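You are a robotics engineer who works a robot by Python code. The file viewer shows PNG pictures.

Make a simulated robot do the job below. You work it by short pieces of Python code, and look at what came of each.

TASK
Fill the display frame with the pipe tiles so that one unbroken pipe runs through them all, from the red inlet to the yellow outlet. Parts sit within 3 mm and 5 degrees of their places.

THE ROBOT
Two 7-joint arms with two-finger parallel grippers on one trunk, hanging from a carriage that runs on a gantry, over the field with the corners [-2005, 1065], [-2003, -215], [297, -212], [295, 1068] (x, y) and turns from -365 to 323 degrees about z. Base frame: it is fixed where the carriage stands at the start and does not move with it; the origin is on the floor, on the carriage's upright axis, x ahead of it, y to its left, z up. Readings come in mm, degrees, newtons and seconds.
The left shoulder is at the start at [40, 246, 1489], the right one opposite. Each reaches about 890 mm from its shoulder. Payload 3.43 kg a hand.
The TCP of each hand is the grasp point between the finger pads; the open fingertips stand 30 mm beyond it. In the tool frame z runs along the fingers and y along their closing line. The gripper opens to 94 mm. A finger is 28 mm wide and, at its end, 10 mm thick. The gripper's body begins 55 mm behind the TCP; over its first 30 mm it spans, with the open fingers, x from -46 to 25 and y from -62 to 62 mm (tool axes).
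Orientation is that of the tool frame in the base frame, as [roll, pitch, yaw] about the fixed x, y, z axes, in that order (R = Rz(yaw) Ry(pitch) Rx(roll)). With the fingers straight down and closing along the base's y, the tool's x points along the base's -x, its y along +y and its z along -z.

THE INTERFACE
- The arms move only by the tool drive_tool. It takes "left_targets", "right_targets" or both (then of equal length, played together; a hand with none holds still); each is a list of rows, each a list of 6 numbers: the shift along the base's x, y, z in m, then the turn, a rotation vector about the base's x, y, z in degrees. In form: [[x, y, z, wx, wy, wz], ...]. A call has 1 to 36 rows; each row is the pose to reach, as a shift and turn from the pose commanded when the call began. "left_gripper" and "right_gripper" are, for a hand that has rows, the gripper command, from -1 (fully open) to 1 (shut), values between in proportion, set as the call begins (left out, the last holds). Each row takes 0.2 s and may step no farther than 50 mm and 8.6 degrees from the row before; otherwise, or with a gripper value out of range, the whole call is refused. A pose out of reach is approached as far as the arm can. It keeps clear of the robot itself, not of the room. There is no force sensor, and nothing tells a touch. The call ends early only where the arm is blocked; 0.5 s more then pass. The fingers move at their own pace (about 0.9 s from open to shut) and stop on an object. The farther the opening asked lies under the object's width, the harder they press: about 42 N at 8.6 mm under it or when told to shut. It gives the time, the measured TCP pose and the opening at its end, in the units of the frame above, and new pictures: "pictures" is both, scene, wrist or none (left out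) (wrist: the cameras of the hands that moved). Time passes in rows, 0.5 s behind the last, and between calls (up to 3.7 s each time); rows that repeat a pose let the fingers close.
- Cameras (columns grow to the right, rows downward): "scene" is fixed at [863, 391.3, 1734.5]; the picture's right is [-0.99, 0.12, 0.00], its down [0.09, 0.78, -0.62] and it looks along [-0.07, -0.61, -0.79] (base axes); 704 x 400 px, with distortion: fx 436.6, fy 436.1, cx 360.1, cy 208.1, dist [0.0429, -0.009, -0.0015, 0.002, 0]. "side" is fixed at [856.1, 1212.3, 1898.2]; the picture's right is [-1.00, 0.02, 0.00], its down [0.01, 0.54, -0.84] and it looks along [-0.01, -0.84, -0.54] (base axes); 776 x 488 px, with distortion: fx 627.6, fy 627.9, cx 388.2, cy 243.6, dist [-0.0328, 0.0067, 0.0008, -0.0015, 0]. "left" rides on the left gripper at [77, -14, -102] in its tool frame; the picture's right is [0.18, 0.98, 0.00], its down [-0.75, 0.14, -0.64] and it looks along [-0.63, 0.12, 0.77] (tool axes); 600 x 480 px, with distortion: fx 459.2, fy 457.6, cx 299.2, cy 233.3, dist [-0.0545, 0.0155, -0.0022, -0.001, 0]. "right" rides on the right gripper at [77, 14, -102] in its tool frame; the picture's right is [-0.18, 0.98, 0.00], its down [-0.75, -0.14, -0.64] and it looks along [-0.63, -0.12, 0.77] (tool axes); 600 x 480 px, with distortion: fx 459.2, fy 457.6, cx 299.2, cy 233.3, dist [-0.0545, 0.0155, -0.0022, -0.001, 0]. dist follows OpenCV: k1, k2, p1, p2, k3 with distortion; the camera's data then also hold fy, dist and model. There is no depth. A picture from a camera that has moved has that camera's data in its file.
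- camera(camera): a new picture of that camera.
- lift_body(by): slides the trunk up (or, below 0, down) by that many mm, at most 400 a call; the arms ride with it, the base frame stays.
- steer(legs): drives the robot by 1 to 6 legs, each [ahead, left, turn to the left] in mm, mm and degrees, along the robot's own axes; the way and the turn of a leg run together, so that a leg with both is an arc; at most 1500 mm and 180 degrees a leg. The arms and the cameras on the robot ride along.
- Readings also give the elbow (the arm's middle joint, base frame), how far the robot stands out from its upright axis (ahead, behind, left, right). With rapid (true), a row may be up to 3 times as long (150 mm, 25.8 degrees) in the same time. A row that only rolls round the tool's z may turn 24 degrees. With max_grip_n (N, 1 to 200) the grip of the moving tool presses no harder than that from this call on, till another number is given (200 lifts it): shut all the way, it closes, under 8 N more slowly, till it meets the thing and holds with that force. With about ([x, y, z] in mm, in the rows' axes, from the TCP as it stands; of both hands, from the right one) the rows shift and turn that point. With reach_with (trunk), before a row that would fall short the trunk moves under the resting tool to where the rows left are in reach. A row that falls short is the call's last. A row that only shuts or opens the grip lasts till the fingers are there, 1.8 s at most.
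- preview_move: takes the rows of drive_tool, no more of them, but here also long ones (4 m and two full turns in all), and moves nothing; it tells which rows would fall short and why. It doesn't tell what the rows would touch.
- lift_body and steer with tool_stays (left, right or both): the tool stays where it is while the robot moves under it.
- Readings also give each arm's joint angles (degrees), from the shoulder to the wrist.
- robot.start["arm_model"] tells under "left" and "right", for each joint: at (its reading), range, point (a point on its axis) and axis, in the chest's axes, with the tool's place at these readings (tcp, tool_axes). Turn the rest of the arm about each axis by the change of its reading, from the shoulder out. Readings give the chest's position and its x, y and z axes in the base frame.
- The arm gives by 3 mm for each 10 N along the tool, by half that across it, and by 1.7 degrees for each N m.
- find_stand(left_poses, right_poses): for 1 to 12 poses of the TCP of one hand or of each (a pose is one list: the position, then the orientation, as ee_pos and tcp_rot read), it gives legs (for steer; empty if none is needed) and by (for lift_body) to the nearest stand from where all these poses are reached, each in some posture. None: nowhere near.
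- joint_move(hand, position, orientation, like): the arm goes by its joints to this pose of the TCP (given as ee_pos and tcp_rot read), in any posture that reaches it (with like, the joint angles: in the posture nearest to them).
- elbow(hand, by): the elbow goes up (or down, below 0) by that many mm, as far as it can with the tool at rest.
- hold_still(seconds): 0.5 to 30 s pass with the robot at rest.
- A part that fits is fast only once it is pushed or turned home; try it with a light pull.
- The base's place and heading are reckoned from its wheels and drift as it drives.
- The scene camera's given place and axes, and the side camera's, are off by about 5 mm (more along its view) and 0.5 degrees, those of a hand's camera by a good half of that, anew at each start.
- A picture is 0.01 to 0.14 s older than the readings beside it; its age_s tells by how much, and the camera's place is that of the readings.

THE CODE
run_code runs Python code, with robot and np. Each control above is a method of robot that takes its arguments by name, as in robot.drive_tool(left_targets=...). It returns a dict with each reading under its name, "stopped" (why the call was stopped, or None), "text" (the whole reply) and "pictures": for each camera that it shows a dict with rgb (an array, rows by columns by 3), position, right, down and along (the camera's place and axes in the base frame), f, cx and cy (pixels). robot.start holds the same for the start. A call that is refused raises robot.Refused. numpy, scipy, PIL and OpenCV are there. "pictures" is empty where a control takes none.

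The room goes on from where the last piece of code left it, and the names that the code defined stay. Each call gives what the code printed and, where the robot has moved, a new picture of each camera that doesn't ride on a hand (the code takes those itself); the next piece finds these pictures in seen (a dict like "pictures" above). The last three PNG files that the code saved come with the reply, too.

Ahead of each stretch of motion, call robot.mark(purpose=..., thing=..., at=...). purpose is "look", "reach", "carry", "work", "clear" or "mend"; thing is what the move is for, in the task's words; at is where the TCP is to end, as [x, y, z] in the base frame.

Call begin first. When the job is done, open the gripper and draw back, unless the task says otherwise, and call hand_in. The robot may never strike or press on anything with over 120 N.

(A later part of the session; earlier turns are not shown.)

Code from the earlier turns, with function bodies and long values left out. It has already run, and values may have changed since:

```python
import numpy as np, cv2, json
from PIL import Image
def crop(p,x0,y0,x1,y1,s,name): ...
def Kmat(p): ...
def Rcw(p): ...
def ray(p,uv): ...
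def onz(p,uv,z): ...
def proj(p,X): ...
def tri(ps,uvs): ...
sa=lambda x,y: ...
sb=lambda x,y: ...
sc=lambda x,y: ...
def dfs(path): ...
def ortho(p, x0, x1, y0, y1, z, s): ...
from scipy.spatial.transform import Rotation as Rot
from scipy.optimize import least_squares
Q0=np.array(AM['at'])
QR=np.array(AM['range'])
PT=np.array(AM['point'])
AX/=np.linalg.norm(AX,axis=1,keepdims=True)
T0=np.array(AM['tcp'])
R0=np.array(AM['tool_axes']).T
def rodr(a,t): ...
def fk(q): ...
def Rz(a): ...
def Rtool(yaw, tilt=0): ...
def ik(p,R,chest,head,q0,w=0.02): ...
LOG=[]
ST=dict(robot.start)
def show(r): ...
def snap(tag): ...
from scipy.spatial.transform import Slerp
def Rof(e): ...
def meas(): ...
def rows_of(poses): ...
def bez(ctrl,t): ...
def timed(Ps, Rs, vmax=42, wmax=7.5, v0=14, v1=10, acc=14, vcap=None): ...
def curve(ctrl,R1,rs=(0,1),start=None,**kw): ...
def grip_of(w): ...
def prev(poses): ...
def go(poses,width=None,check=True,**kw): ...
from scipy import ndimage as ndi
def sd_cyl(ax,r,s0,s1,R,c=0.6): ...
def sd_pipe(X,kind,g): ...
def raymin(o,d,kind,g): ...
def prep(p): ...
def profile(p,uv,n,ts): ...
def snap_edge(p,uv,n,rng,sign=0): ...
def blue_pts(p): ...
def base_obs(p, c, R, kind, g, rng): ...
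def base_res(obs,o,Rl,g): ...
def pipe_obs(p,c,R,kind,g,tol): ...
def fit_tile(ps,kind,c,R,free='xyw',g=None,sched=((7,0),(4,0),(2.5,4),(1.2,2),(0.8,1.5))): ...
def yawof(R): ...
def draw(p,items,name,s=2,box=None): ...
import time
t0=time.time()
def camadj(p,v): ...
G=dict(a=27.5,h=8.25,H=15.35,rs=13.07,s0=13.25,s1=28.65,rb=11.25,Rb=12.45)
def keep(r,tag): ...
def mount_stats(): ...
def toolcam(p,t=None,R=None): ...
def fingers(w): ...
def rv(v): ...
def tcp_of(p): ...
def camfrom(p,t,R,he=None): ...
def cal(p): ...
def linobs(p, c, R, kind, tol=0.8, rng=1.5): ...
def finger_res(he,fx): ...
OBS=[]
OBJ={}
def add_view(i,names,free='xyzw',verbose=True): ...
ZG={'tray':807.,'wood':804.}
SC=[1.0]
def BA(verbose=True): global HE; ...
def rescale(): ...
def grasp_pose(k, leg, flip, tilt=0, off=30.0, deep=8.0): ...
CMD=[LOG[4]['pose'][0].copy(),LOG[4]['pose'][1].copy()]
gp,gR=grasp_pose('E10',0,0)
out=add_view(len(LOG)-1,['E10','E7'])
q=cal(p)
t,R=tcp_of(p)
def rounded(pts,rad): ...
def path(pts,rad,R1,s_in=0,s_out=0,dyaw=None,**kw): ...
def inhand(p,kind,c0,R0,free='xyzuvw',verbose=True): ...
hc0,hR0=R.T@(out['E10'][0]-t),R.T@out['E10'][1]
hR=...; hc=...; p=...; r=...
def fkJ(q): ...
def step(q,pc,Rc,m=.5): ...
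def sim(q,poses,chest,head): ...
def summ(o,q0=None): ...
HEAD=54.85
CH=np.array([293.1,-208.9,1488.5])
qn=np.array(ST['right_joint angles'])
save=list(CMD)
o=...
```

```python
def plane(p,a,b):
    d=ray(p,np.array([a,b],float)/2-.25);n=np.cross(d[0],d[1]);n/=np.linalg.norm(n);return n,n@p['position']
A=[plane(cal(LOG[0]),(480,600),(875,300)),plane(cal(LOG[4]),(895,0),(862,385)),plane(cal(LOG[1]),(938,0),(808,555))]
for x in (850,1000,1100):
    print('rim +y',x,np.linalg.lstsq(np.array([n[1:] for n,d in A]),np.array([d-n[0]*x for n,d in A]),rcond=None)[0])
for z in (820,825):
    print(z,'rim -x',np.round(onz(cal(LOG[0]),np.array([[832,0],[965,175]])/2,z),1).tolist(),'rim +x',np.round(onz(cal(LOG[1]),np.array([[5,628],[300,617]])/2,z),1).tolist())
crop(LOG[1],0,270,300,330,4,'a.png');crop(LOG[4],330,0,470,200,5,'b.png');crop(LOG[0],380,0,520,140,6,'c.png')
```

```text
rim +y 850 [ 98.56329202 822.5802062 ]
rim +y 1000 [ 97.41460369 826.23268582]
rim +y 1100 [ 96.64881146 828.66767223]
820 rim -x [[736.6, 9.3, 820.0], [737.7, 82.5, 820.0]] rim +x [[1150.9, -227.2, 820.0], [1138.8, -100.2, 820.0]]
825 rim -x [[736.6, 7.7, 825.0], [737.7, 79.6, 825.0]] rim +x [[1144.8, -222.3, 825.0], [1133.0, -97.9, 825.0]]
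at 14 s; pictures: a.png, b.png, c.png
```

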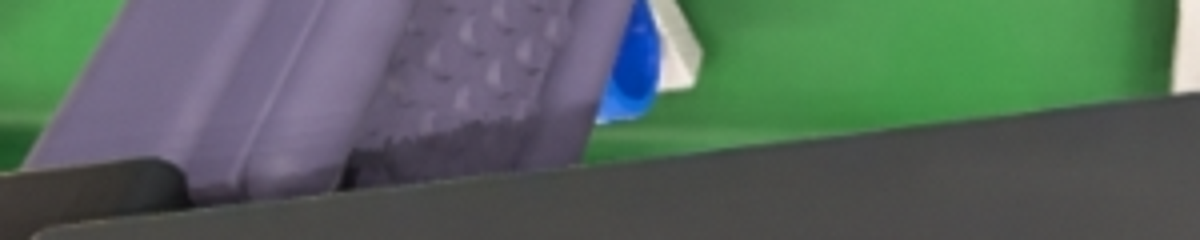

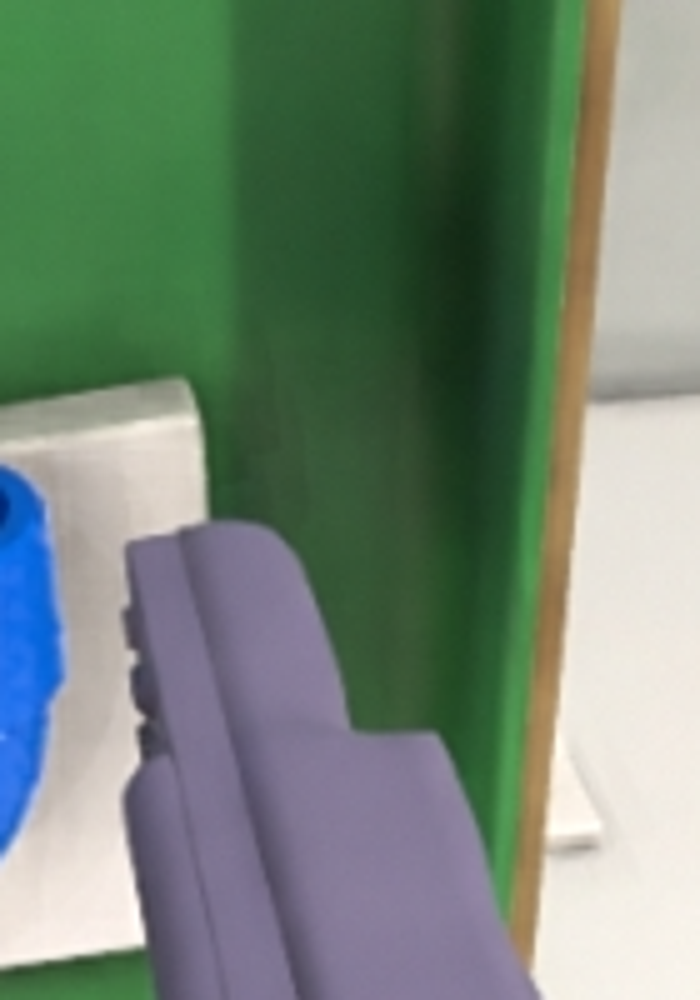

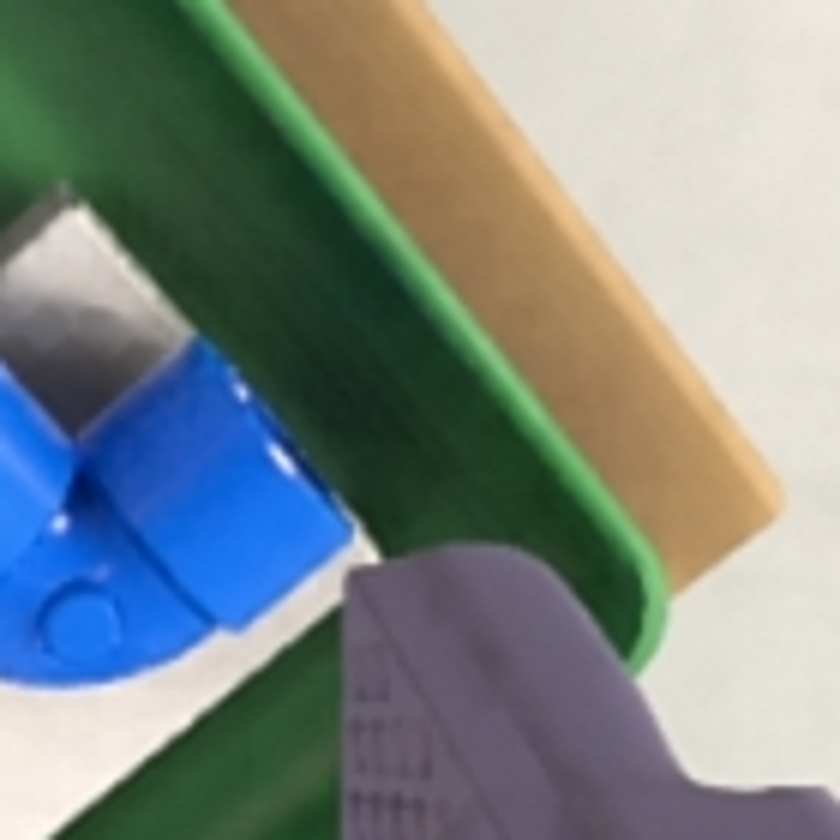

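```python
import itertools,random
ROUTE=[(3,0),(2,0),(1,0),(0,0),(0,1),(0,2),(1,2),(1,1),(2,1),(3,1),(3,2),(3,3),(2,3),(2,4),(1,4),(1,3),(0,3),(0,4)]
# frame axes: +X towards higher row, +Y towards higher column; origin at the grid's middle
FR=dict(c=np.array([1022.7,-559.6,814.]),R=Rz(83),pitch=60.,top=8.3)
DV={0:(1,0),90:(0,1),180:(-1,0),270:(0,-1)}
CELL={}
f_=[(3,-1)]+ROUTE+[(0,5)]
for i in range(1,19):
    ds=[[a for a,v in DV.items() if v==(n[0]-f_[i][0],n[1]-f_[i][1])][0] for n in(f_[i-1],f_[i+1])]
    if (ds[0]-ds[1])%180==0:CELL[f_[i]]=('S',min(ds))
    else:CELL[f_[i]]=('E',ds[0] if (ds[1]-ds[0])%360==90 else ds[1])
print(CELL)
def cell_pose(rc,turn=0):
    return FR['c']+FR['R']@np.array([(rc[0]-1.5)*FR['pitch'],(rc[1]-2)*FR['pitch'],FR['top']]),FR['R']@Rz(CELL[rc][1]+turn)
def tool_in_tile(kind,a,flip,tilt=0,roll=0,deep=None):
    # a: direction of the held sleeve in the tile; returns TCP pose in tile axes
    Rt=Rz(a+(0 if flip else 180))@rodr([1,0,0],np.radians(roll))@Rtool(0,tilt)
    off=13. if kind=='S' else 30/np.cos(np.radians(tilt))
    if deep is None:deep=8.-abs(roll)/8+(abs(tilt)/10 if (tilt>0)!=(flip>0) else 0)
    return Rz(a)@np.array([off,0,0])+[0,0,G['H']]-Rt[:,2]*(30-deep),Rt
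for k in ('E1','E2','E3','E4','E5'):OBJ[k][0][2]=ZG['wood']=810.
SH=np.array([517.2,-317.8,1243.])
def azf(w):
    d=w[:2]-SH[:2];L=np.linalg.norm(d);return np.degrees(np.arctan2(d[1],d[0])+np.arccos(min(1,L/640)))
OPT={}
for rc,(kind,psi) in CELL.items():
  for k in OBJ:
    if k[0]!=kind:continue
    ol=[]
    for turn in((0,180) if kind=='S' else (0,)):
      for a in((0,90) if kind=='E' else(0,180)):
        dv=DV[(psi+a)%360];nb=(rc[0]+dv[0],rc[1]+dv[1]) if kind=='E' else None
        if kind=='E' and nb not in CELL:continue
        if (k,a) in(('E12',0),):continue
        for flip in(0,1):
            best=None
            for tilt,roll in sorted(itertools.product((0,10,15,20,25,-10,-15,-20,-25),(0,8,12,-8,-12)),key=lambda v:abs(v[0])+2*abs(v[1])):
                t,Rt=tool_in_tile(kind,a,flip,tilt,roll);e=[]
                for c,R in(OBJ[k][:2],cell_pose(rc,turn)):
                    T=c+R@t;W=T-190*(R@Rt)[:,2];y=yawof(R)+a+(0 if flip else 180);az=azf(W);y=az+95-((az+95-y+180)%360-180)
                    e.append((T,y,np.linalg.norm(W-SH),az+95-y))
                if max(e[0][2],e[1][2])<682:best=(tilt,roll,e);break
            if best is None or max(abs(e[0][3]),abs(e[1][3]))>148:continue
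            ol.append(dict(tile=k,cell=rc,turn=turn,a=a,flip=flip,tilt=tilt,roll=roll,nb=nb,p0=tuple(e[0][0][:2]),y0=e[0][1],p1=tuple(e[1][0][:2]),y1=e[1][1],
               cost=max(np.linalg.norm(e[0][0]-e[1][0])/42,abs(e[0][1]-e[1][1])/7.5)+abs(e[0][1]-e[1][1])*.03+.1*abs(tilt)+.25*abs(roll)+.03*sum(max(0,abs(v[3])-110) for v in e)))
    OPT[k,rc]=ol
import math
def total(seq):
    c=0;done=set();pv=None
    for o in seq:
        c+=o['cost']+(50 if o['nb'] in done else 0);done.add(o['cell'])
        if pv:dy=abs(pv['y1']-o['y0']);c+=max(math.dist(pv['p1'],o['p0'])/42,dy/7.5)+.03*dy
        pv=o
    return c
first=[o for o in OPT['E10',(3,1)] if o['a']==0 and o['flip']==0][0]
def anneal(seed,fixed,n=150000):
    rnd=random.Random(seed);uc={o['cell'] for o in fixed};ut={o['tile'] for o in fixed};m=len(fixed)
    while 1:
        seq=list(fixed)
        for kind in 'ES':
            cs=[c for c in CELL if CELL[c][0]==kind and c not in uc];ts=[t for t in OBJ if t[0]==kind and t not in ut];rnd.shuffle(ts)
            seq+=[rnd.choice(OPT[t,c]) if OPT[t,c] else None for t,c in zip(ts,cs)]
        if None not in seq:break
    cur=total(seq);best=(cur,seq)
    for it in range(n):
        T=6*(.02)**(it/n);s=list(seq);i=rnd.randrange(m,18);j=rnd.randrange(m,18);u=rnd.random()
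        if u<.35:s.insert(j,s.pop(i))
        elif u<.6:
            o=rnd.choice(OPT[s[i]['tile'],s[i]['cell']]);s[i]=o
            if rnd.random()<.5:s.insert(j,s.pop(i))
        else:
            a,b=s[i],s[j]
            if i==j or a['tile'][0]!=b['tile'][0] or not OPT[a['tile'],b['cell']] or not OPT[b['tile'],a['cell']]:continue
            s[i]=rnd.choice(OPT[b['tile'],a['cell']]);s[j]=rnd.choice(OPT[a['tile'],b['cell']])
        c=total(s)
        if c<cur or rnd.random()<math.exp((cur-c)/T):
            seq,cur=s,c
            if c<best[0]:best=(c,s)
    return best
t0=time.time();res=sorted([anneal(s,[first]) for s in range(10)],key=lambda v:v[0]);print([round(v[0],1) for v in res],time.time()-t0)
PLAN=res[0][1]
for o in PLAN:print(o['tile'],o['cell'],'a',o['a'],'flip',o['flip'],'tilt',o['tilt'],'roll',o['roll'],'yaw',round(o['y0']),round(o['y1']),o['nb'])
```

```text
{(3, 0): ('E', 180), (2, 0): ('S', 0), (1, 0): ('S', 0), (0, 0): ('E', 0), (0, 1): ('S', 90), (0, 2): ('E', 270), (1, 2): ('E', 180), (1, 1): ('E', 0), (2, 1): ('S', 0), (3, 1): ('E', 90), (3, 2): ('S', 90), (3, 3): ('E', 180), (2, 3): ('E', 0), (2, 4): ('E', 180), (1, 4): ('E', 270), (1, 3): ('E', 90), (0, 3): ('E', 0), (0, 4): ('S', 90)}
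Traceback (most recent call last):
  File "code17", line 56, in <module>
    first=[o for o in OPT['E10',(3,1)] if o['a']==0 and o['flip']==0][0]
          ~~~~~~~~~~~~~~~~~~~~~~~~~~~~~~~~~~~~~~~~~~~~~~~~~~~~~~~~~~~^^^
IndexError: list index out of range
at 14 s; pictures: none, as the robot has not moved
```

```python
first=dict(tile='E10',cell=(3,1),turn=0,a=0,flip=0,tilt=0,roll=0,nb=(3,2),p0=(996,42),y0=4,p1=(1063,-474),y1=-7,cost=0)
def anneal(seed,fixed,n=150000):
    rnd=random.Random(seed);uc={o['cell'] for o in fixed};ut={o['tile'] for o in fixed};m=len(fixed)
    for _ in range(20000):
        seq=list(fixed)
        for kind in 'ES':
            cs=[c for c in CELL if CELL[c][0]==kind and c not in uc];ts=[t for t in OBJ if t[0]==kind and t not in ut];rnd.shuffle(ts)
            seq+=[rnd.choice(OPT[t,c]) if OPT[t,c] else None for t,c in zip(ts,cs)]
        if None not in seq:break
    cur=total(seq);best=(cur,seq)
    for it in range(n):
        T=6*(.02)**(it/n);s=list(seq);i=rnd.randrange(m,18);j=rnd.randrange(m,18);u=rnd.random()
        if u<.35:s.insert(j,s.pop(i))
        elif u<.6:
            o=rnd.choice(OPT[s[i]['tile'],s[i]['cell']]);s[i]=o
            if rnd.random()<.5:s.insert(j,s.pop(i))
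        else:
            a,b=s[i],s[j]
            if i==j or a['tile'][0]!=b['tile'][0] or not OPT[a['tile'],b['cell']] or not OPT[b['tile'],a['cell']]:continue
            s[i]=rnd.choice(OPT[b['tile'],a['cell']]);s[j]=rnd.choice(OPT[a['tile'],b['cell']])
        c=total(s)
        if c<cur or rnd.random()<math.exp((cur-c)/T):
            seq,cur=s,c
            if c<best[0]:best=(c,s)
    return best
print({k:[c for c in CELL if OPT.get((k,c))] for k in('E5','E9')})
t0=time.time();res=sorted([anneal(s,[first]) for s in range(10)],key=lambda v:v[0]);print([round(v[0],1) for v in res],time.time()-t0)
PLAN=res[0][1]
def showplan(PL):
    for o in PL:print(o['tile'],o['cell'],'turn',o['turn'],'a',o['a'],'flip',o['flip'],'tilt',o['tilt'],'roll',o['roll'],'yaw',round(o['y0']),round(o['y1']),o['nb'])
showplan(PLAN)
```

```text
{'E5': [], 'E9': [(3, 0), (0, 2), (1, 2), (3, 1), (3, 3), (2, 3), (2, 4), (1, 4), (1, 3), (0, 3)]}
Traceback (most recent call last):
  File "code18", line 28, in <module>
    t0=time.time();res=sorted([anneal(s,[first]) for s in range(10)],key=lambda v:v[0]);print([round(v[0],1) for v in res],time.time()-t0)
                               ~~~~~~^^^^^^^^^^^
  File "code18", line 11, in anneal
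    cur=total(seq);best=(cur,seq)
  File "code17", line 52, in total
    c+=o['cost']+(50 if o['nb'] in done else 0);done.add(o['cell'])
       ~^^^^^^^^
TypeError: 'NoneType' object is not subscriptable
at 14 s; pictures: none, as the robot has not moved
```

```python
def options(k,rc,tilts=(0,10,15,20,25,30,-10,-15,-20,-25,-30),lim=682):
    kind,psi=CELL[rc];ol=[]
    for turn in((0,180) if kind=='S' else (0,)):
      for a in((0,90) if kind=='E' else(0,180)):
        dv=DV[(psi+a)%360];nb=(rc[0]+dv[0],rc[1]+dv[1]) if kind=='E' else None
        if kind=='E' and nb not in CELL:continue
        if (k,a) in(('E12',0),):continue
        for flip in(0,1):
            best=None
            for tilt,roll in sorted(itertools.product(tilts,(0,8,12,-8,-12)),key=lambda v:abs(v[0])+2*abs(v[1])):
                t,Rt=tool_in_tile(kind,a,flip,tilt,roll);e=[]
                for c,R in(OBJ[k][:2],cell_pose(rc,turn)):
                    T=c+R@t;W=T-190*(R@Rt)[:,2];y=yawof(R)+a+(0 if flip else 180);az=azf(W);y=az+95-((az+95-y+180)%360-180)
                    e.append((T,y,np.linalg.norm(W-SH),az+95-y))
                if max(e[0][2],e[1][2])<lim:best=(tilt,roll,e);break
            if best is None or max(abs(e[0][3]),abs(e[1][3]))>148:continue
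            ol.append(dict(tile=k,cell=rc,turn=turn,a=a,flip=flip,tilt=tilt,roll=roll,nb=nb,p0=tuple(e[0][0][:2]),y0=e[0][1],p1=tuple(e[1][0][:2]),y1=e[1][1],
               cost=max(np.linalg.norm(e[0][0]-e[1][0])/42,abs(e[0][1]-e[1][1])/7.5)+abs(e[0][1]-e[1][1])*.03+.1*abs(tilt)+.25*abs(roll)+.03*sum(max(0,abs(v[3])-110) for v in e)))
    return ol
for rc in CELL:
    if CELL[rc][0]=='E':OPT['E5',rc]=options('E5',rc)
t0=time.time();res=sorted([anneal(s,[first]) for s in range(10)],key=lambda v:v[0]);print([round(v[0],1) for v in res],time.time()-t0)
PLAN=res[0][1]
def showplan(PL):
    for o in PL:print(o['tile'],o['cell'],'turn',o['turn'],'a',o['a'],'flip',o['flip'],'tilt',o['tilt'],'roll',o['roll'],'yaw',round(o['y0']),round(o['y1']),o['nb'])
showplan(PLAN)
def ends(o):
    t,Rt=tool_in_tile(o['tile'][0],o['a'],o['flip'],o['tilt'],o['roll'])
    return [(c+R@t,R@Rt) for c,R in(OBJ[o['tile']][:2],cell_pose(o['cell'],o['turn']))]
def simplan(PL,cz,q,verbose=True):
    save=list(CMD);ch=np.array([293,-209,cz]);pv=None
    for o in PL:
        (a,Ra),(b,Rb)=ends(o)
        if pv:
            CMD[:]=pv[:2];ps=path([CMD[0]+[0,0,60],a+[0,0,60],a],[(35,60),(60,35)],Ra,s_in=30,s_out=30,dyaw=o['y0']-pv[2])
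            s=sim(q,ps,ch,HEAD);q=s[-1][0];print('  to',o['tile'],len(ps),summ(s))
        CMD[:]=a,Ra;ps=path([a+[0,0,68],b+[0,0,58],b],[(35,60),(60,35)],Rb,s_in=40,s_out=40,dyaw=o['y1']-o['y0'])
        s=sim(q,ps,ch,HEAD);q=s[-1][0];print('     ',o['cell'],len(ps),summ(s));pv=(b,Rb,o['y1'])
    CMD[:]=save
simplan(PLAN,1243,qn)
```

```text
[np.float64(396.9), np.float64(396.9), np.float64(397.3), np.float64(397.3), np.float64(397.6), np.float64(397.7), np.float64(398.2), np.float64(398.5), np.float64(398.7), np.float64(404.1)] 25.874633073806763
E10 (3, 1) turn 0 a 0 flip 0 tilt 0 roll 0 yaw 4 -7 (3, 2)
S4 (1, 0) turn 0 a 0 flip 1 tilt 0 roll -8 yaw 4 83 None
E1 (1, 1) turn 0 a 90 flip 1 tilt 0 roll 0 yaw 125 173 (1, 2)
E3 (1, 4) turn 0 a 0 flip 0 tilt 0 roll 0 yaw 164 173 (1, 3)
E4 (2, 4) turn 0 a 90 flip 0 tilt 0 roll 0 yaw 170 173 (2, 3)
E8 (1, 2) turn 0 a 0 flip 0 tilt 0 roll 0 yaw 178 83 (0, 2)
E2 (1, 3) turn 0 a 90 flip 0 tilt 0 roll 0 yaw 67 83 (0, 3)
E11 (2, 3) turn 0 a 0 flip 1 tilt 0 roll 0 yaw 87 83 (3, 3)
E12 (3, 3) turn 0 a 90 flip 0 tilt 0 roll 0 yaw 90 173 (3, 2)
S6 (3, 2) turn 180 a 180 flip 1 tilt 0 roll 0 yaw 189 173 None
E6 (0, 2) turn 0 a 0 flip 0 tilt 0 roll 0 yaw 176 173 (0, 1)
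E5 (0, 0) turn 0 a 90 flip 1 tilt -30 roll 0 yaw 202 173 (0, 1)
E9 (3, 0) turn 0 a 0 flip 0 tilt -20 roll -8 yaw 179 83 (2, 0)
S3 (2, 0) turn 0 a 180 flip 0 tilt 0 roll -8 yaw 103 83 None
S1 (2, 1) turn 0 a 0 flip 1 tilt 0 roll 0 yaw 135 83 None
E7 (0, 3) turn 0 a 90 flip 1 tilt 0 roll 0 yaw 158 173 (0, 4)
S2 (0, 4) turn 180 a 180 flip 1 tilt 0 roll 0 yaw 177 173 None
S5 (0, 1) turn 180 a 180 flip 1 tilt 0 roll 0 yaw 199 173 None
      (3, 1) 17 end [112, 95, -134, 59, -70, 9, 118] err 0.2 maxstep 8 J2max 98 J4min 49 J7 116..161 elbow z 1218
  to S4 13 end [93, 51, -127, 59, -68, 15, 151] err 0.2 maxstep 7 J2max 98 J4min 59 J7 116..151 elbow z 1218
      (1, 0) 16 end [83, 83, -146, 31, -34, 44, 40] err 0.1 maxstep 22 J2max 94 J4min 29 J7 20..151 elbow z 1210
  to E1 11 end [100, 73, -137, 59, -58, 21, 11] err 0.3 maxstep 14 J2max 89 J4min 28 J7 4..31 elbow z 1216
      (1, 1) 11 end [110, 100, -134, 44, -70, 15, -80] err 0.1 maxstep 13 J2max 102 J4min 44 J7 -82..9 elbow z 1211
  to E3 11 end [102, 101, -123, 100, -69, -6, -21] err 0.2 maxstep 13 J2max 110 J4min 44 J7 -82..-21 elbow z 1213
      (1, 4) 10 end [97, 125, -112, 85, -73, -2, -68] err 0.3 maxstep 8 J2max 126 J4min 85 J7 -68..-21 elbow z 1211
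  to E4 10 end [98, 122, -121, 125, -72, -17, -24] err 0.1 maxstep 9 J2max 130 J4min 86 J7 -68..-21 elbow z 1204
      (2, 4) 9 end [96, 121, -113, 91, -72, -3, -58] err 0.3 maxstep 8 J2max 126 J4min 91 J7 -58..-21 elbow z 1206
  to E8 16 end [88, 57, -111, 104, -68, -6, 13] err 0.2 maxstep 7 J2max 122 J4min 92 J7 -57..15 elbow z 1220
      (1, 2) 19 end [100, 108, -122, 52, -71, 11, 9] err 0.0 maxstep 11 J2max 116 J4min 52 J7 8..23 elbow z 1213
  to E2 10 end [101, 97, -123, 85, -68, 1, 66] err 0.2 maxstep 9 J2max 111 J4min 53 J7 8..66 elbow z 1217
      (1, 3) 10 end [98, 121, -113, 72, -73, 1, 14] err 0.3 maxstep 9 J2max 122 J4min 72 J7 14..65 elbow z 1209
  to E11 21 end [87, 38, -110, 74, -69, 4, 94] err 0.2 maxstep 7 J2max 123 J4min 74 J7 15..97 elbow z 1216
      (2, 3) 18 end [98, 114, -115, 85, -72, -2, 34] err 0.2 maxstep 7 J2max 115 J4min 75 J7 34..96 elbow z 1214
  to E12 17 end [88, 47, -111, 100, -68, -5, 107] err 0.2 maxstep 7 J2max 116 J4min 87 J7 34..109 elbow z 1217
      (3, 3) 17 end [98, 106, -117, 79, -71, 1, -54] err 0.0 maxstep 14 J2max 109 J4min 79 J7 -55..108 elbow z 1220
  to S6 15 end [89, 56, -112, 95, -67, -2, -5] err 0.2 maxstep 6 J2max 108 J4min 80 J7 -55..-4 elbow z 1221
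      (3, 2) 15 end [98, 103, -118, 74, -70, 3, -56] err 0.2 maxstep 7 J2max 106 J4min 74 J7 -57..-4 elbow z 1221
  to E6 12 end [90, 66, -114, 83, -66, 3, -14] err 0.2 maxstep 6 J2max 105 J4min 75 J7 -57..-14 elbow z 1222
      (0, 2) 17 end [96, 96, -140, 37, -60, 33, -78] err 0.2 maxstep 15 J2max 108 J4min 35 J7 -90..-14 elbow z 1217
  to E5 17 end [79, 55, -120, 37, -31, 11, -57] err 0.3 maxstep 16 J2max 104 J4min 34 J7 -92..-57 elbow z 1187
      (0, 0) 17 end [104, 119, -124, 62, -38, 0, -81] err 0.3 maxstep 9 J2max 121 J4min 41 J7 -81..-58 elbow z 1193
  to E9 21 end [79, 27, -122, 17, -49, 18, -26] err 0.3 maxstep 15 J2max 121 J4min 17 J7 -81..-24 elbow z 1168
      (3, 0) 17 end [70, 69, -113, 21, -66, 13, 25] err 0.3 maxstep 12 J2max 79 J4min 21 J7 -28..25 elbow z 1181
  to S3 13 end [80, 57, -102, 50, -65, 4, 37] err 0.3 maxstep 9 J2max 79 J4min 25 J7 22..38 elbow z 1198
      (2, 0) 15 end [65, 80, -112, 25, -51, 36, 24] err 0.2 maxstep 13 J2max 89 J4min 25 J7 13..38 elbow z 1196
  to S1 13 end [83, 70, -106, 65, -68, 7, 7] err 0.2 maxstep 12 J2max 90 J4min 25 J7 6..19 elbow z 1205
      (2, 1) 12 end [81, 89, -116, 44, -63, 25, 23] err 0.3 maxstep 7 J2max 93 J4min 44 J7 6..23 elbow z 1223
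  to E7 16 end [85, 53, -107, 75, -70, 3, 9] err 0.2 maxstep 10 J2max 96 J4min 44 J7 9..21 elbow z 1215
      (0, 3) 19 end [93, 126, -112, 77, -70, 3, -76] err 0.3 maxstep 8 J2max 128 J4min 76 J7 -76..10 elbow z 1223
  to S2 15 end [89, 85, -117, 129, -68, -17, 8] err 0.2 maxstep 9 J2max 131 J4min 79 J7 -76..10 elbow z 1224
      (0, 4) 15 end [94, 134, -111, 87, -72, -2, -75] err 0.2 maxstep 9 J2max 137 J4min 87 J7 -75..11 elbow z 1217
  to S5 16 end [88, 71, -113, 116, -68, -11, -10] err 0.3 maxstep 8 J2max 136 J4min 89 J7 -74..-8 elbow z 1224
      (0, 1) 18 end [79, 91, -138, 34, -47, 45, -67] err 0.3 maxstep 21 J2max 114 J4min 29 J7 -87..-8 elbow z 1218
at 14 s; pictures: none, as the robot has not moved
```

```python
robot.mark(purpose='carry',thing='elbow pipe tile to the display frame',at=[1063,-474,860])
r=robot.lift_body(by=76);ST.update(r);show(r)
p=snap('lifted');hc,hR=inhand(p,'E',hc,hR)
t,R=tcp_of(p);CMD=[t,R]
ps=path([np.array([1045,-200,918.]),np.array([1063,-474,918.])],[(150,150)],Rtool(-7))
print(prev(ps+curve([np.array([1063,-474,858.])],Rtool(-7),start=ps[-1])))
r=go(ps,pictures='wrist')
if r:
    p=keep(r,'hov31');hc,hR=inhand(p,'E',hc,hR);draw(camfrom(p,np.zeros(3),np.eye(3)),[('E',hc,hR)],'b.png')
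```

```text
stopped None | t 15.2 | right_ee_pos [996.5  43.4 925.7] | right_tcp_rot [ 179.8    0.2 -176.2] | right_width 25.8 | right_joint angles [  97.3   36.3 -122.7   52.6  -70.    21.6  159.5] | right_elbow [ 828.2 -187.2 1265.7] | robot x, y, heading [ 295.8 -205.4   54.6] | chest position [ 293.1 -209.5 1246.1] | 
in hand [-29.43  -0.54  37.83] turned [ 1.59 -0.23  1.64] 67 0.19
every row is in reach
rows 14 err [-0.5 -0.8 -1.8] [ 0.1  0.2 -0.1]
stopped None | t 18.5 | right_ee_pos [1062.5 -474.8  916.2] | right_tcp_rot [179.9  -0.2 172.9] | right_width 25.8 | right_joint angles [  99.1   97.7 -110.1   60.9  -79.8    4.5  115.8] | right_elbow [ 788.7 -524.8 1234.4] | robot x, y, heading [ 295.8 -205.4   54.6] | chest position [ 292.4 -208.6 1246.8] | 
in hand [-30.21  -2.25  39.07] turned [ 3.57 -0.29  2.44] 73 0.15
at 18 s; pictures: scene, side, b.png
```

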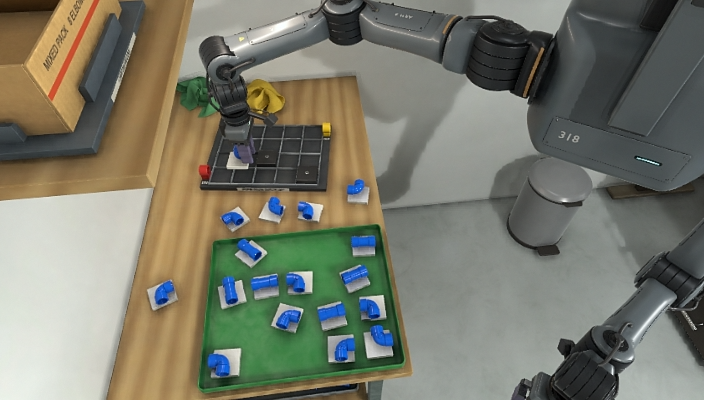

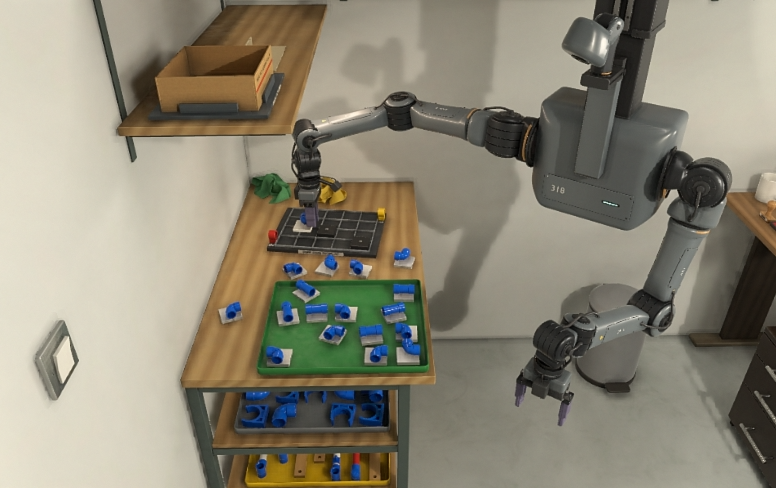

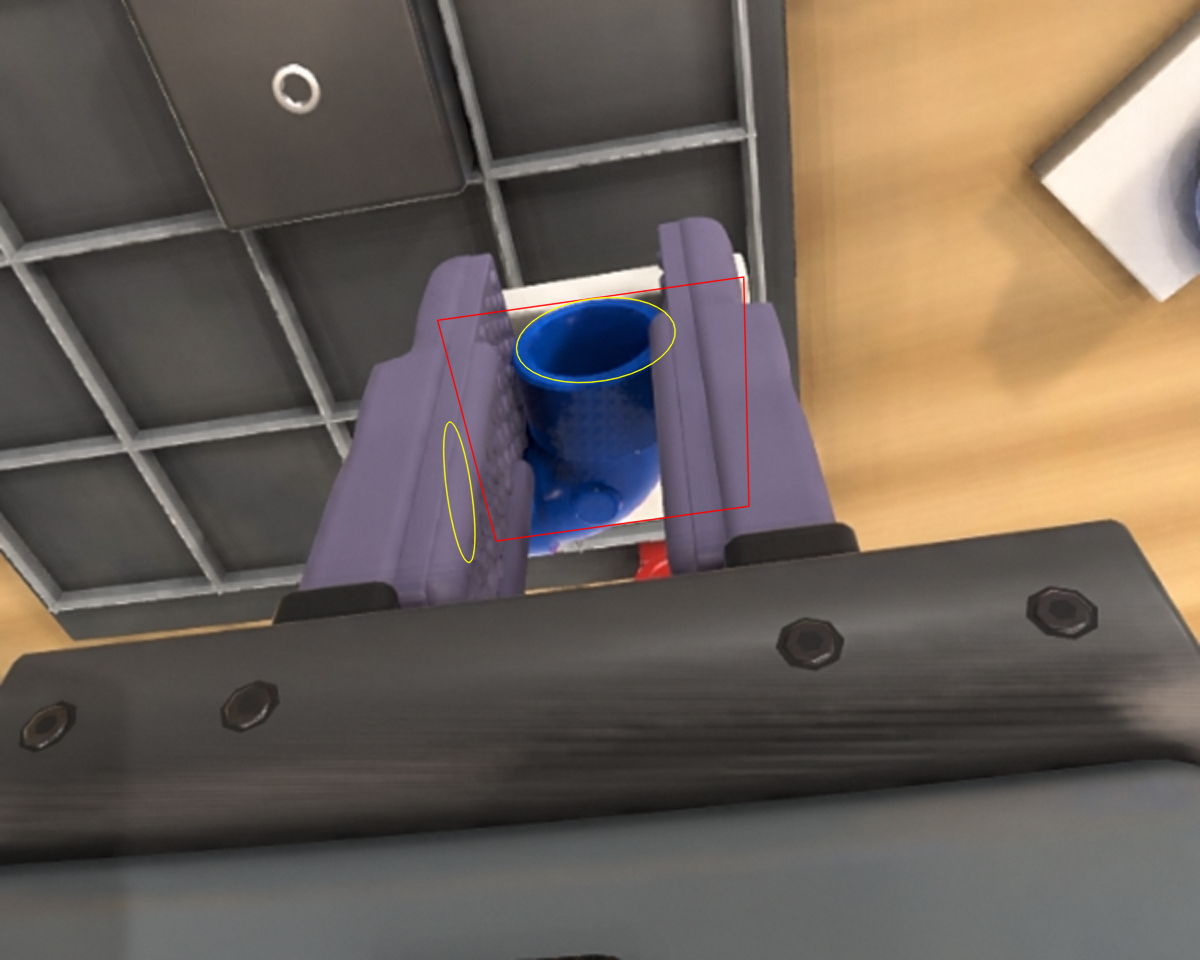

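```python
print([(i,p['tag']) for i,p in enumerate(LOG)])
hR_=Rz(0)@np.diag([1.,-1,-1]);print(np.round(hR0,3))
ims=[]
for i in (7,8,9):
    draw(camfrom(LOG[i],np.zeros(3),np.eye(3)),[('E',np.array([-29.3,0,37.5]),hR_)],'a.png',4,(235,110,385,290));ims.append(np.array(Image.open('a.png')))
Image.fromarray(np.hstack(ims)).save('a.png')
crop(LOG[9],200,0,420,160,6,'b.png');crop(LOG[9],0,80,220,330,5,'c.png')
```

```text
[(0, 'afterSteer'), (1, 'way1'), (2, 'way2'), (3, 'hovE10a'), (4, 'hovE10b'), (5, 'start'), (6, 'atE10'), (7, 'gripE10'), (8, 'lifted'), (9, 'hov31')]
[[ 1.    -0.007 -0.004]
 [-0.007 -1.     0.004]
 [-0.004 -0.004 -1.   ]]
at 18 s; pictures: a.png, b.png, c.png
```

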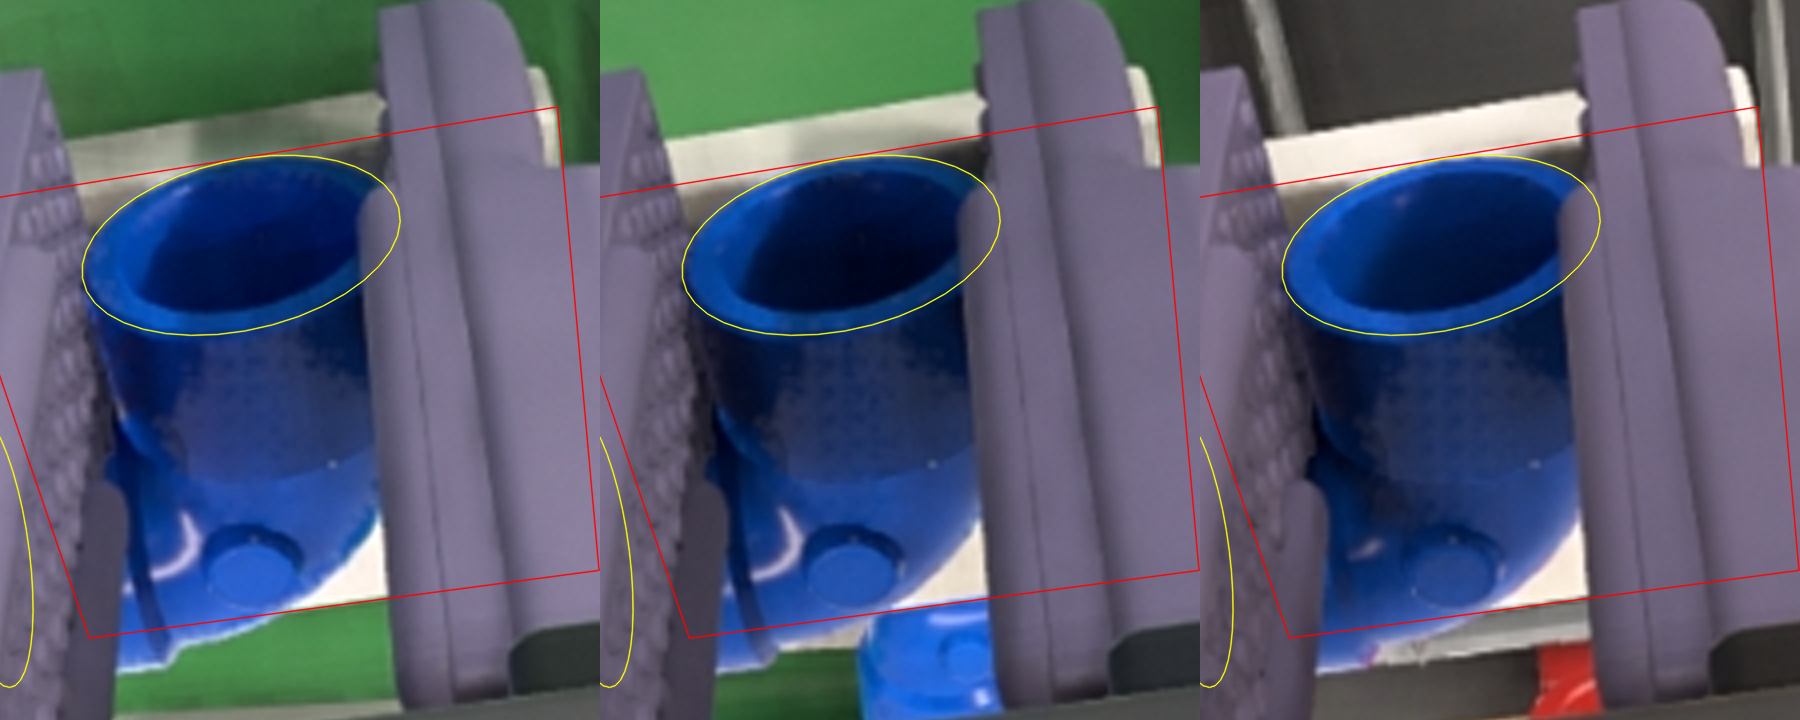

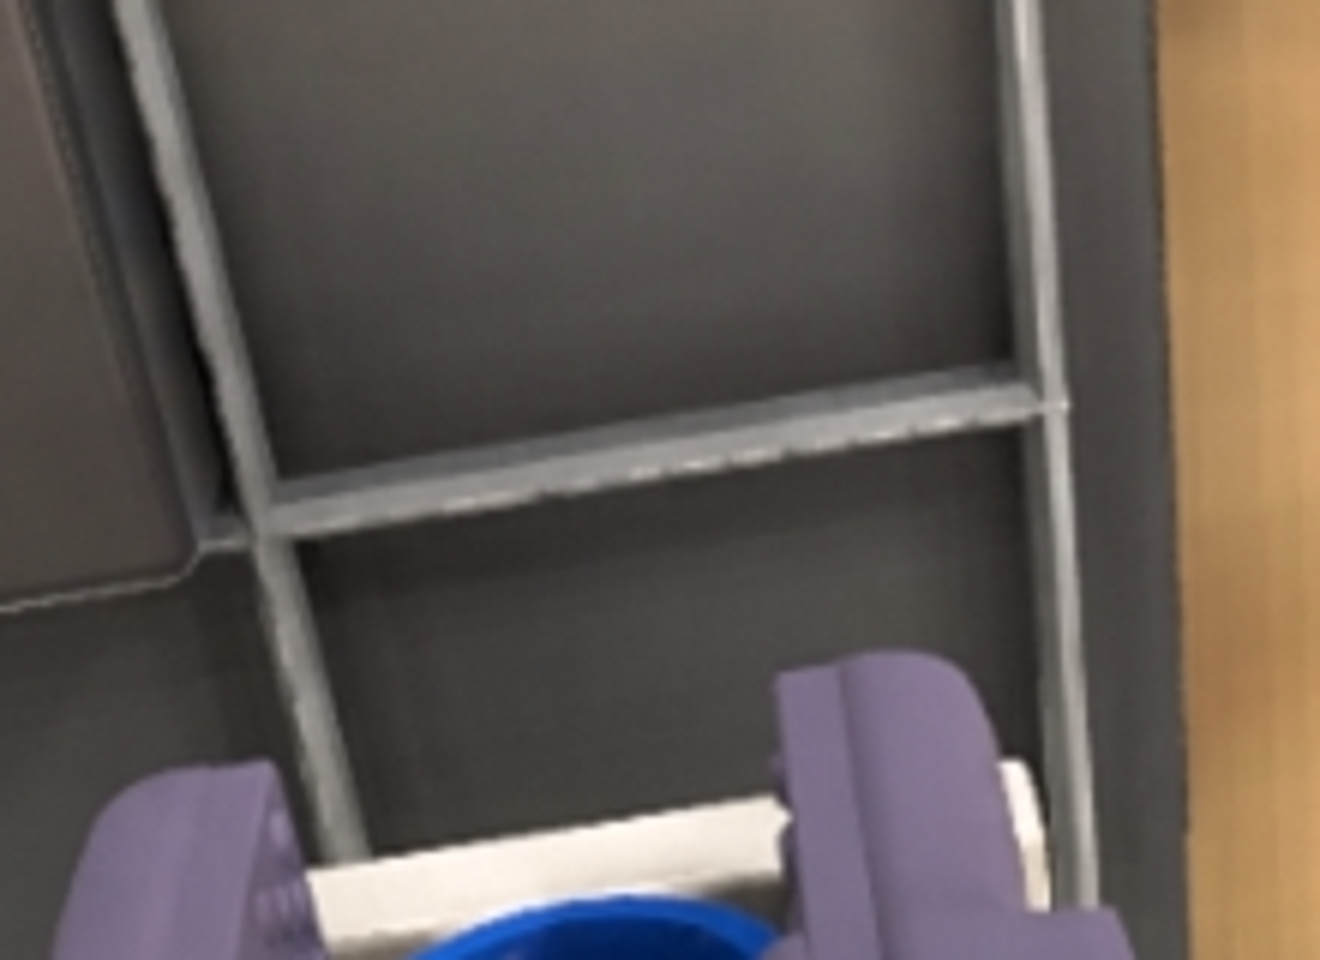

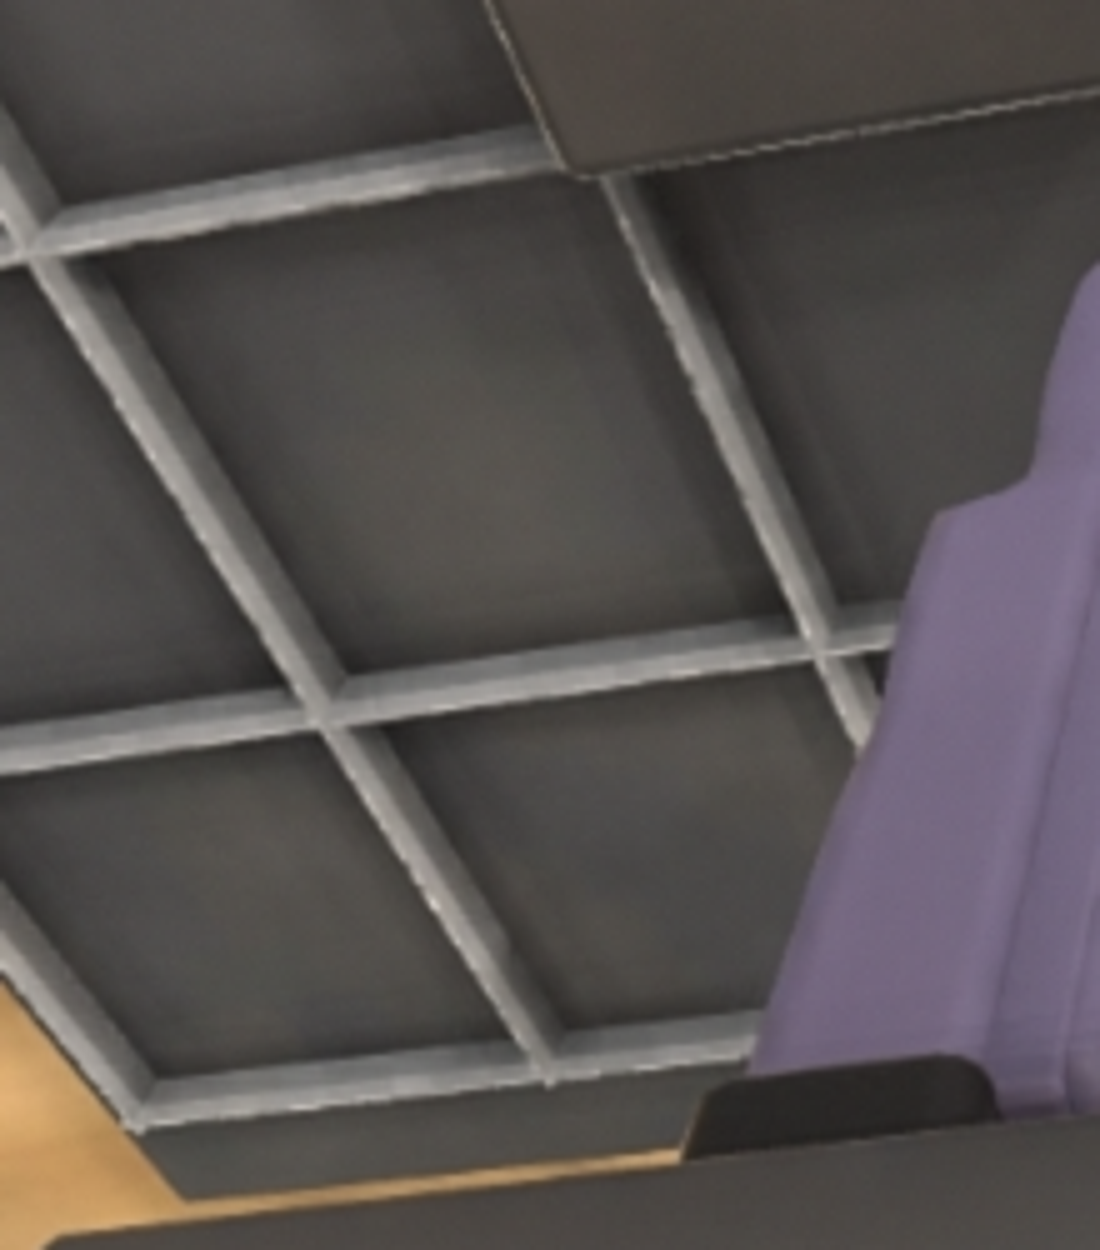

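```python
FS=dict(pitch=60.,b=1.5,h1=3.5,t=.3,h2=7.)
p=cal(LOG[9])
uv=np.array([(490,176),(750,134),(8,260),(130,448),(328,419),(55,610),(219,590)])/2-.25
XY=np.array([(60,-30),(120,-30),(-60,-30),(-60,-90),(0,-90),(-120,-150),(-60,-150)],float)
s=least_squares(lambda x:(proj(p,np.c_[XY,np.full(7,7.)]@Rz(x[3]).T+x[:3])-uv).ravel(),[*FR['c'],83]);print(s.x,np.round(s.fun,1))
FR['c']=s.x[:3];FR['R']=Rz(s.x[3])
PLACED={}   # cell -> (kind,c,R)
def box_hit(o,d,c,R,lo,hi):
    ol=R.T@(o-c);dl=d@R;t1=(lo-ol)/dl;t2=(hi-ol)/dl
    return np.minimum(t1,t2).max(1)<np.maximum(t1,t2).min(1)
def hidden(p,X,extra=(),fr=None):
    fr=fr or FR;o=p['position'];d=X-o;d/=np.linalg.norm(d,axis=1,keepdims=True);h=np.zeros(len(X),bool);pt=FS['pitch']
    for r_,c_ in((2,2),(3,4)):h|=box_hit(o,d,fr['c']+fr['R']@np.array([(r_-1.5)*pt,(c_-2)*pt,0]),fr['R'],np.array([-30,-30,0]),np.array([30,30,25]))
    for x_,y_ in((1.5*pt,-2.5*pt-10),(-1.5*pt,2.5*pt+10)):h|=box_hit(o,d,fr['c']+fr['R']@np.array([x_,y_,0]),fr['R'],np.array([-19,-13,0]),np.array([19,13,43]))
    for kind,c,R in list(PLACED.values())+list(extra):h|=box_hit(o,d,c,R,np.array([-30,-30,-9.5]),np.array([30,30,1.5]))
    return h
def rib_obs(p,fr,rng,extra=(),near=True):
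    prep(p);o=fr['R'].T@(p['position']-fr['c']);pt=FS['pitch'];out=[]
    if 'bd' not in p:p['bd']=ndi.binary_dilation(p['blue'],iterations=4)|p['occ']
    for ax,lines,segs in((0,np.arange(5)-2,np.arange(5)-2),(1,np.arange(6)-2.5,np.arange(4)-1.5)):
        for l in lines:
            off=l*pt-o[ax];sg=np.sign(off);tn=abs(off)/o[2]
            for side in(1,-1):
                if side==-1 and not near:continue
                if side==1:v=0 if FS['t']+FS['h2']*tn>FS['b']+FS['h1']*tn else 1
                else:v=2
                al=np.concatenate([s_+np.linspace(-.38,.38,10) for s_ in segs]);n=len(al)
                D=np.c_[np.full(n,ax),np.full(n,l),al,np.full(n,sg),np.full(n,v)]
                X=rib_pts(D,FS)@fr['R'].T+fr['c'];e=fr['R'][:,1-ax]
                ok=((X-p['position'])@p['along']>50);cam=(X-p['position'])@Rcw(p).T;ok&=(np.abs(cam[:,0])<.75*cam[:,2])&(np.abs(cam[:,1])<.6*cam[:,2])
                if not ok.any():continue
                D,X=D[ok],X[ok];uv=proj(p,X);ok=(uv[:,0]>4)&(uv[:,0]<595)&(uv[:,1]>4)&(uv[:,1]<475)&~hidden(p,X,extra,fr)
                D,X,uv=D[ok],X[ok],uv[ok];iu=np.round(uv).astype(int);ok=~p['bd'][iu[:,1],iu[:,0]];D,X,uv=D[ok],X[ok],uv[ok]
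                if not len(D):continue
                t=proj(p,X+e)-uv;t/=np.linalg.norm(t,axis=1,keepdims=True);nn=np.c_[t[:,1],-t[:,0]]
                nn*=np.sign(((proj(p,X+fr['R'][:,ax]*sg*side)-uv)*nn).sum(1))[:,None]
                q,st=snap_edge(p,uv,nn,rng,sign=-1);ok=st>(14 if side==1 else 9)
                out.append((D[ok],q[ok],nn[ok]))
    return [np.vstack([a[i] for a in out]) for i in range(3)]
def rib_pts(D,fs):
    v=D[:,4].astype(int);u=D[:,1]*fs['pitch']+D[:,3]*np.array([fs['t'],fs['b'],-fs['b']])[v];w=D[:,2]*fs['pitch'];z=np.array([fs['h2'],fs['h1'],0])[v]
    return np.c_[np.where(D[:,0]==0,u,w),np.where(D[:,0]==0,w,u),z]
def fit_frame(p,extra=(),free='xyzw',shape=(),sched=(4,2.5,1.5),near=True):
    fr=dict(FR);ix=['xyzuvw'.index(k) for k in free]
    for rng in sched:
        D,q,nn=rib_obs(p,fr,rng,extra,near)
        def un(x):
            v=np.zeros(6);v[ix]=x[:len(ix)];return fr['c']+v[:3],rv(v[3:])@fr['R'],{**FS,**{k:FS[k]+x[len(ix)+j] for j,k in enumerate(shape)}}
        def f(x):
            c,R,fs=un(x);return np.r_[((proj(p,rib_pts(D,fs)@R.T+c)-q)*nn).sum(1),x*.05]
        s=least_squares(f,np.zeros(len(ix)+len(shape)),loss='soft_l1',f_scale=.3);fr['c'],fr['R'],fs=un(s.x);FS.update(fs)
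    return fr,dict(D=D,q=q,nn=nn,res=s.fun[:len(D)],n=len(D),rms=float(np.sqrt(np.mean(s.fun**2))))
hc=np.array([-29.3,0,37.5]);hR=hR_;t,R=tcp_of(LOG[9]);ex=[('E',t+R@hc,R@hR)]
fr,inf=fit_frame(p,ex,near=False,sched=(4,2));print(fr['c'],yawof(fr['R']),inf['n'],inf['rms']);FR.update(fr)
fr,inf=fit_frame(p,ex,shape=('b','h2','t'),sched=(3,2,1.5));print(fr['c'],yawof(fr['R']),inf['n'],inf['rms'],FS);FR.update(fr)
for v in range(3):k=inf['D'][:,4]==v;print(v,k.sum(),inf['res'][k].mean() if k.any() else 0,inf['res'][k].std() if k.any() else 0)
im=cv2.resize(p['rgb'],None,fx=3,fy=3,interpolation=cv2.INTER_CUBIC)
for a,b in zip(inf['q'],proj(p,rib_pts(inf['D'],FS)@FR['R'].T+FR['c'])):
    cv2.circle(im,tuple(np.round(a*3+1).astype(int).tolist()),2,(255,0,0),-1);cv2.circle(im,tuple(np.round(b*3+1).astype(int).tolist()),1,(0,255,0),-1)
Image.fromarray(im[:1000,:1300]).save('a.png')
```

```text
[1018.90524663 -553.76616916  814.74539652   82.08990841] [-1.7  0.2  1.  -0.6  1.6 -0.  -0.5  0.2 -0.   0.6 -0.6 -0.5 -0.   0.1]
[1019.4001133  -554.40276806  814.91360146] 82.04886694663033 103 0.2757564953610139
[1019.15838205 -554.28887305  814.98770668] 82.07371196899838 204 0.20737602677680292 {'pitch': 60.0, 'b': np.float64(1.3959796382013427), 'h1': 3.5, 't': np.float64(0.741260422533045), 'h2': np.float64(6.561756039199669)}
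0 87 -0.003914760652617055 0.16317841787194248
1 15 0.13636220927016618 0.3628676651309345
2 102 0.008961430978275757 0.20989853564506109
at 18 s; pictures: a.png
```

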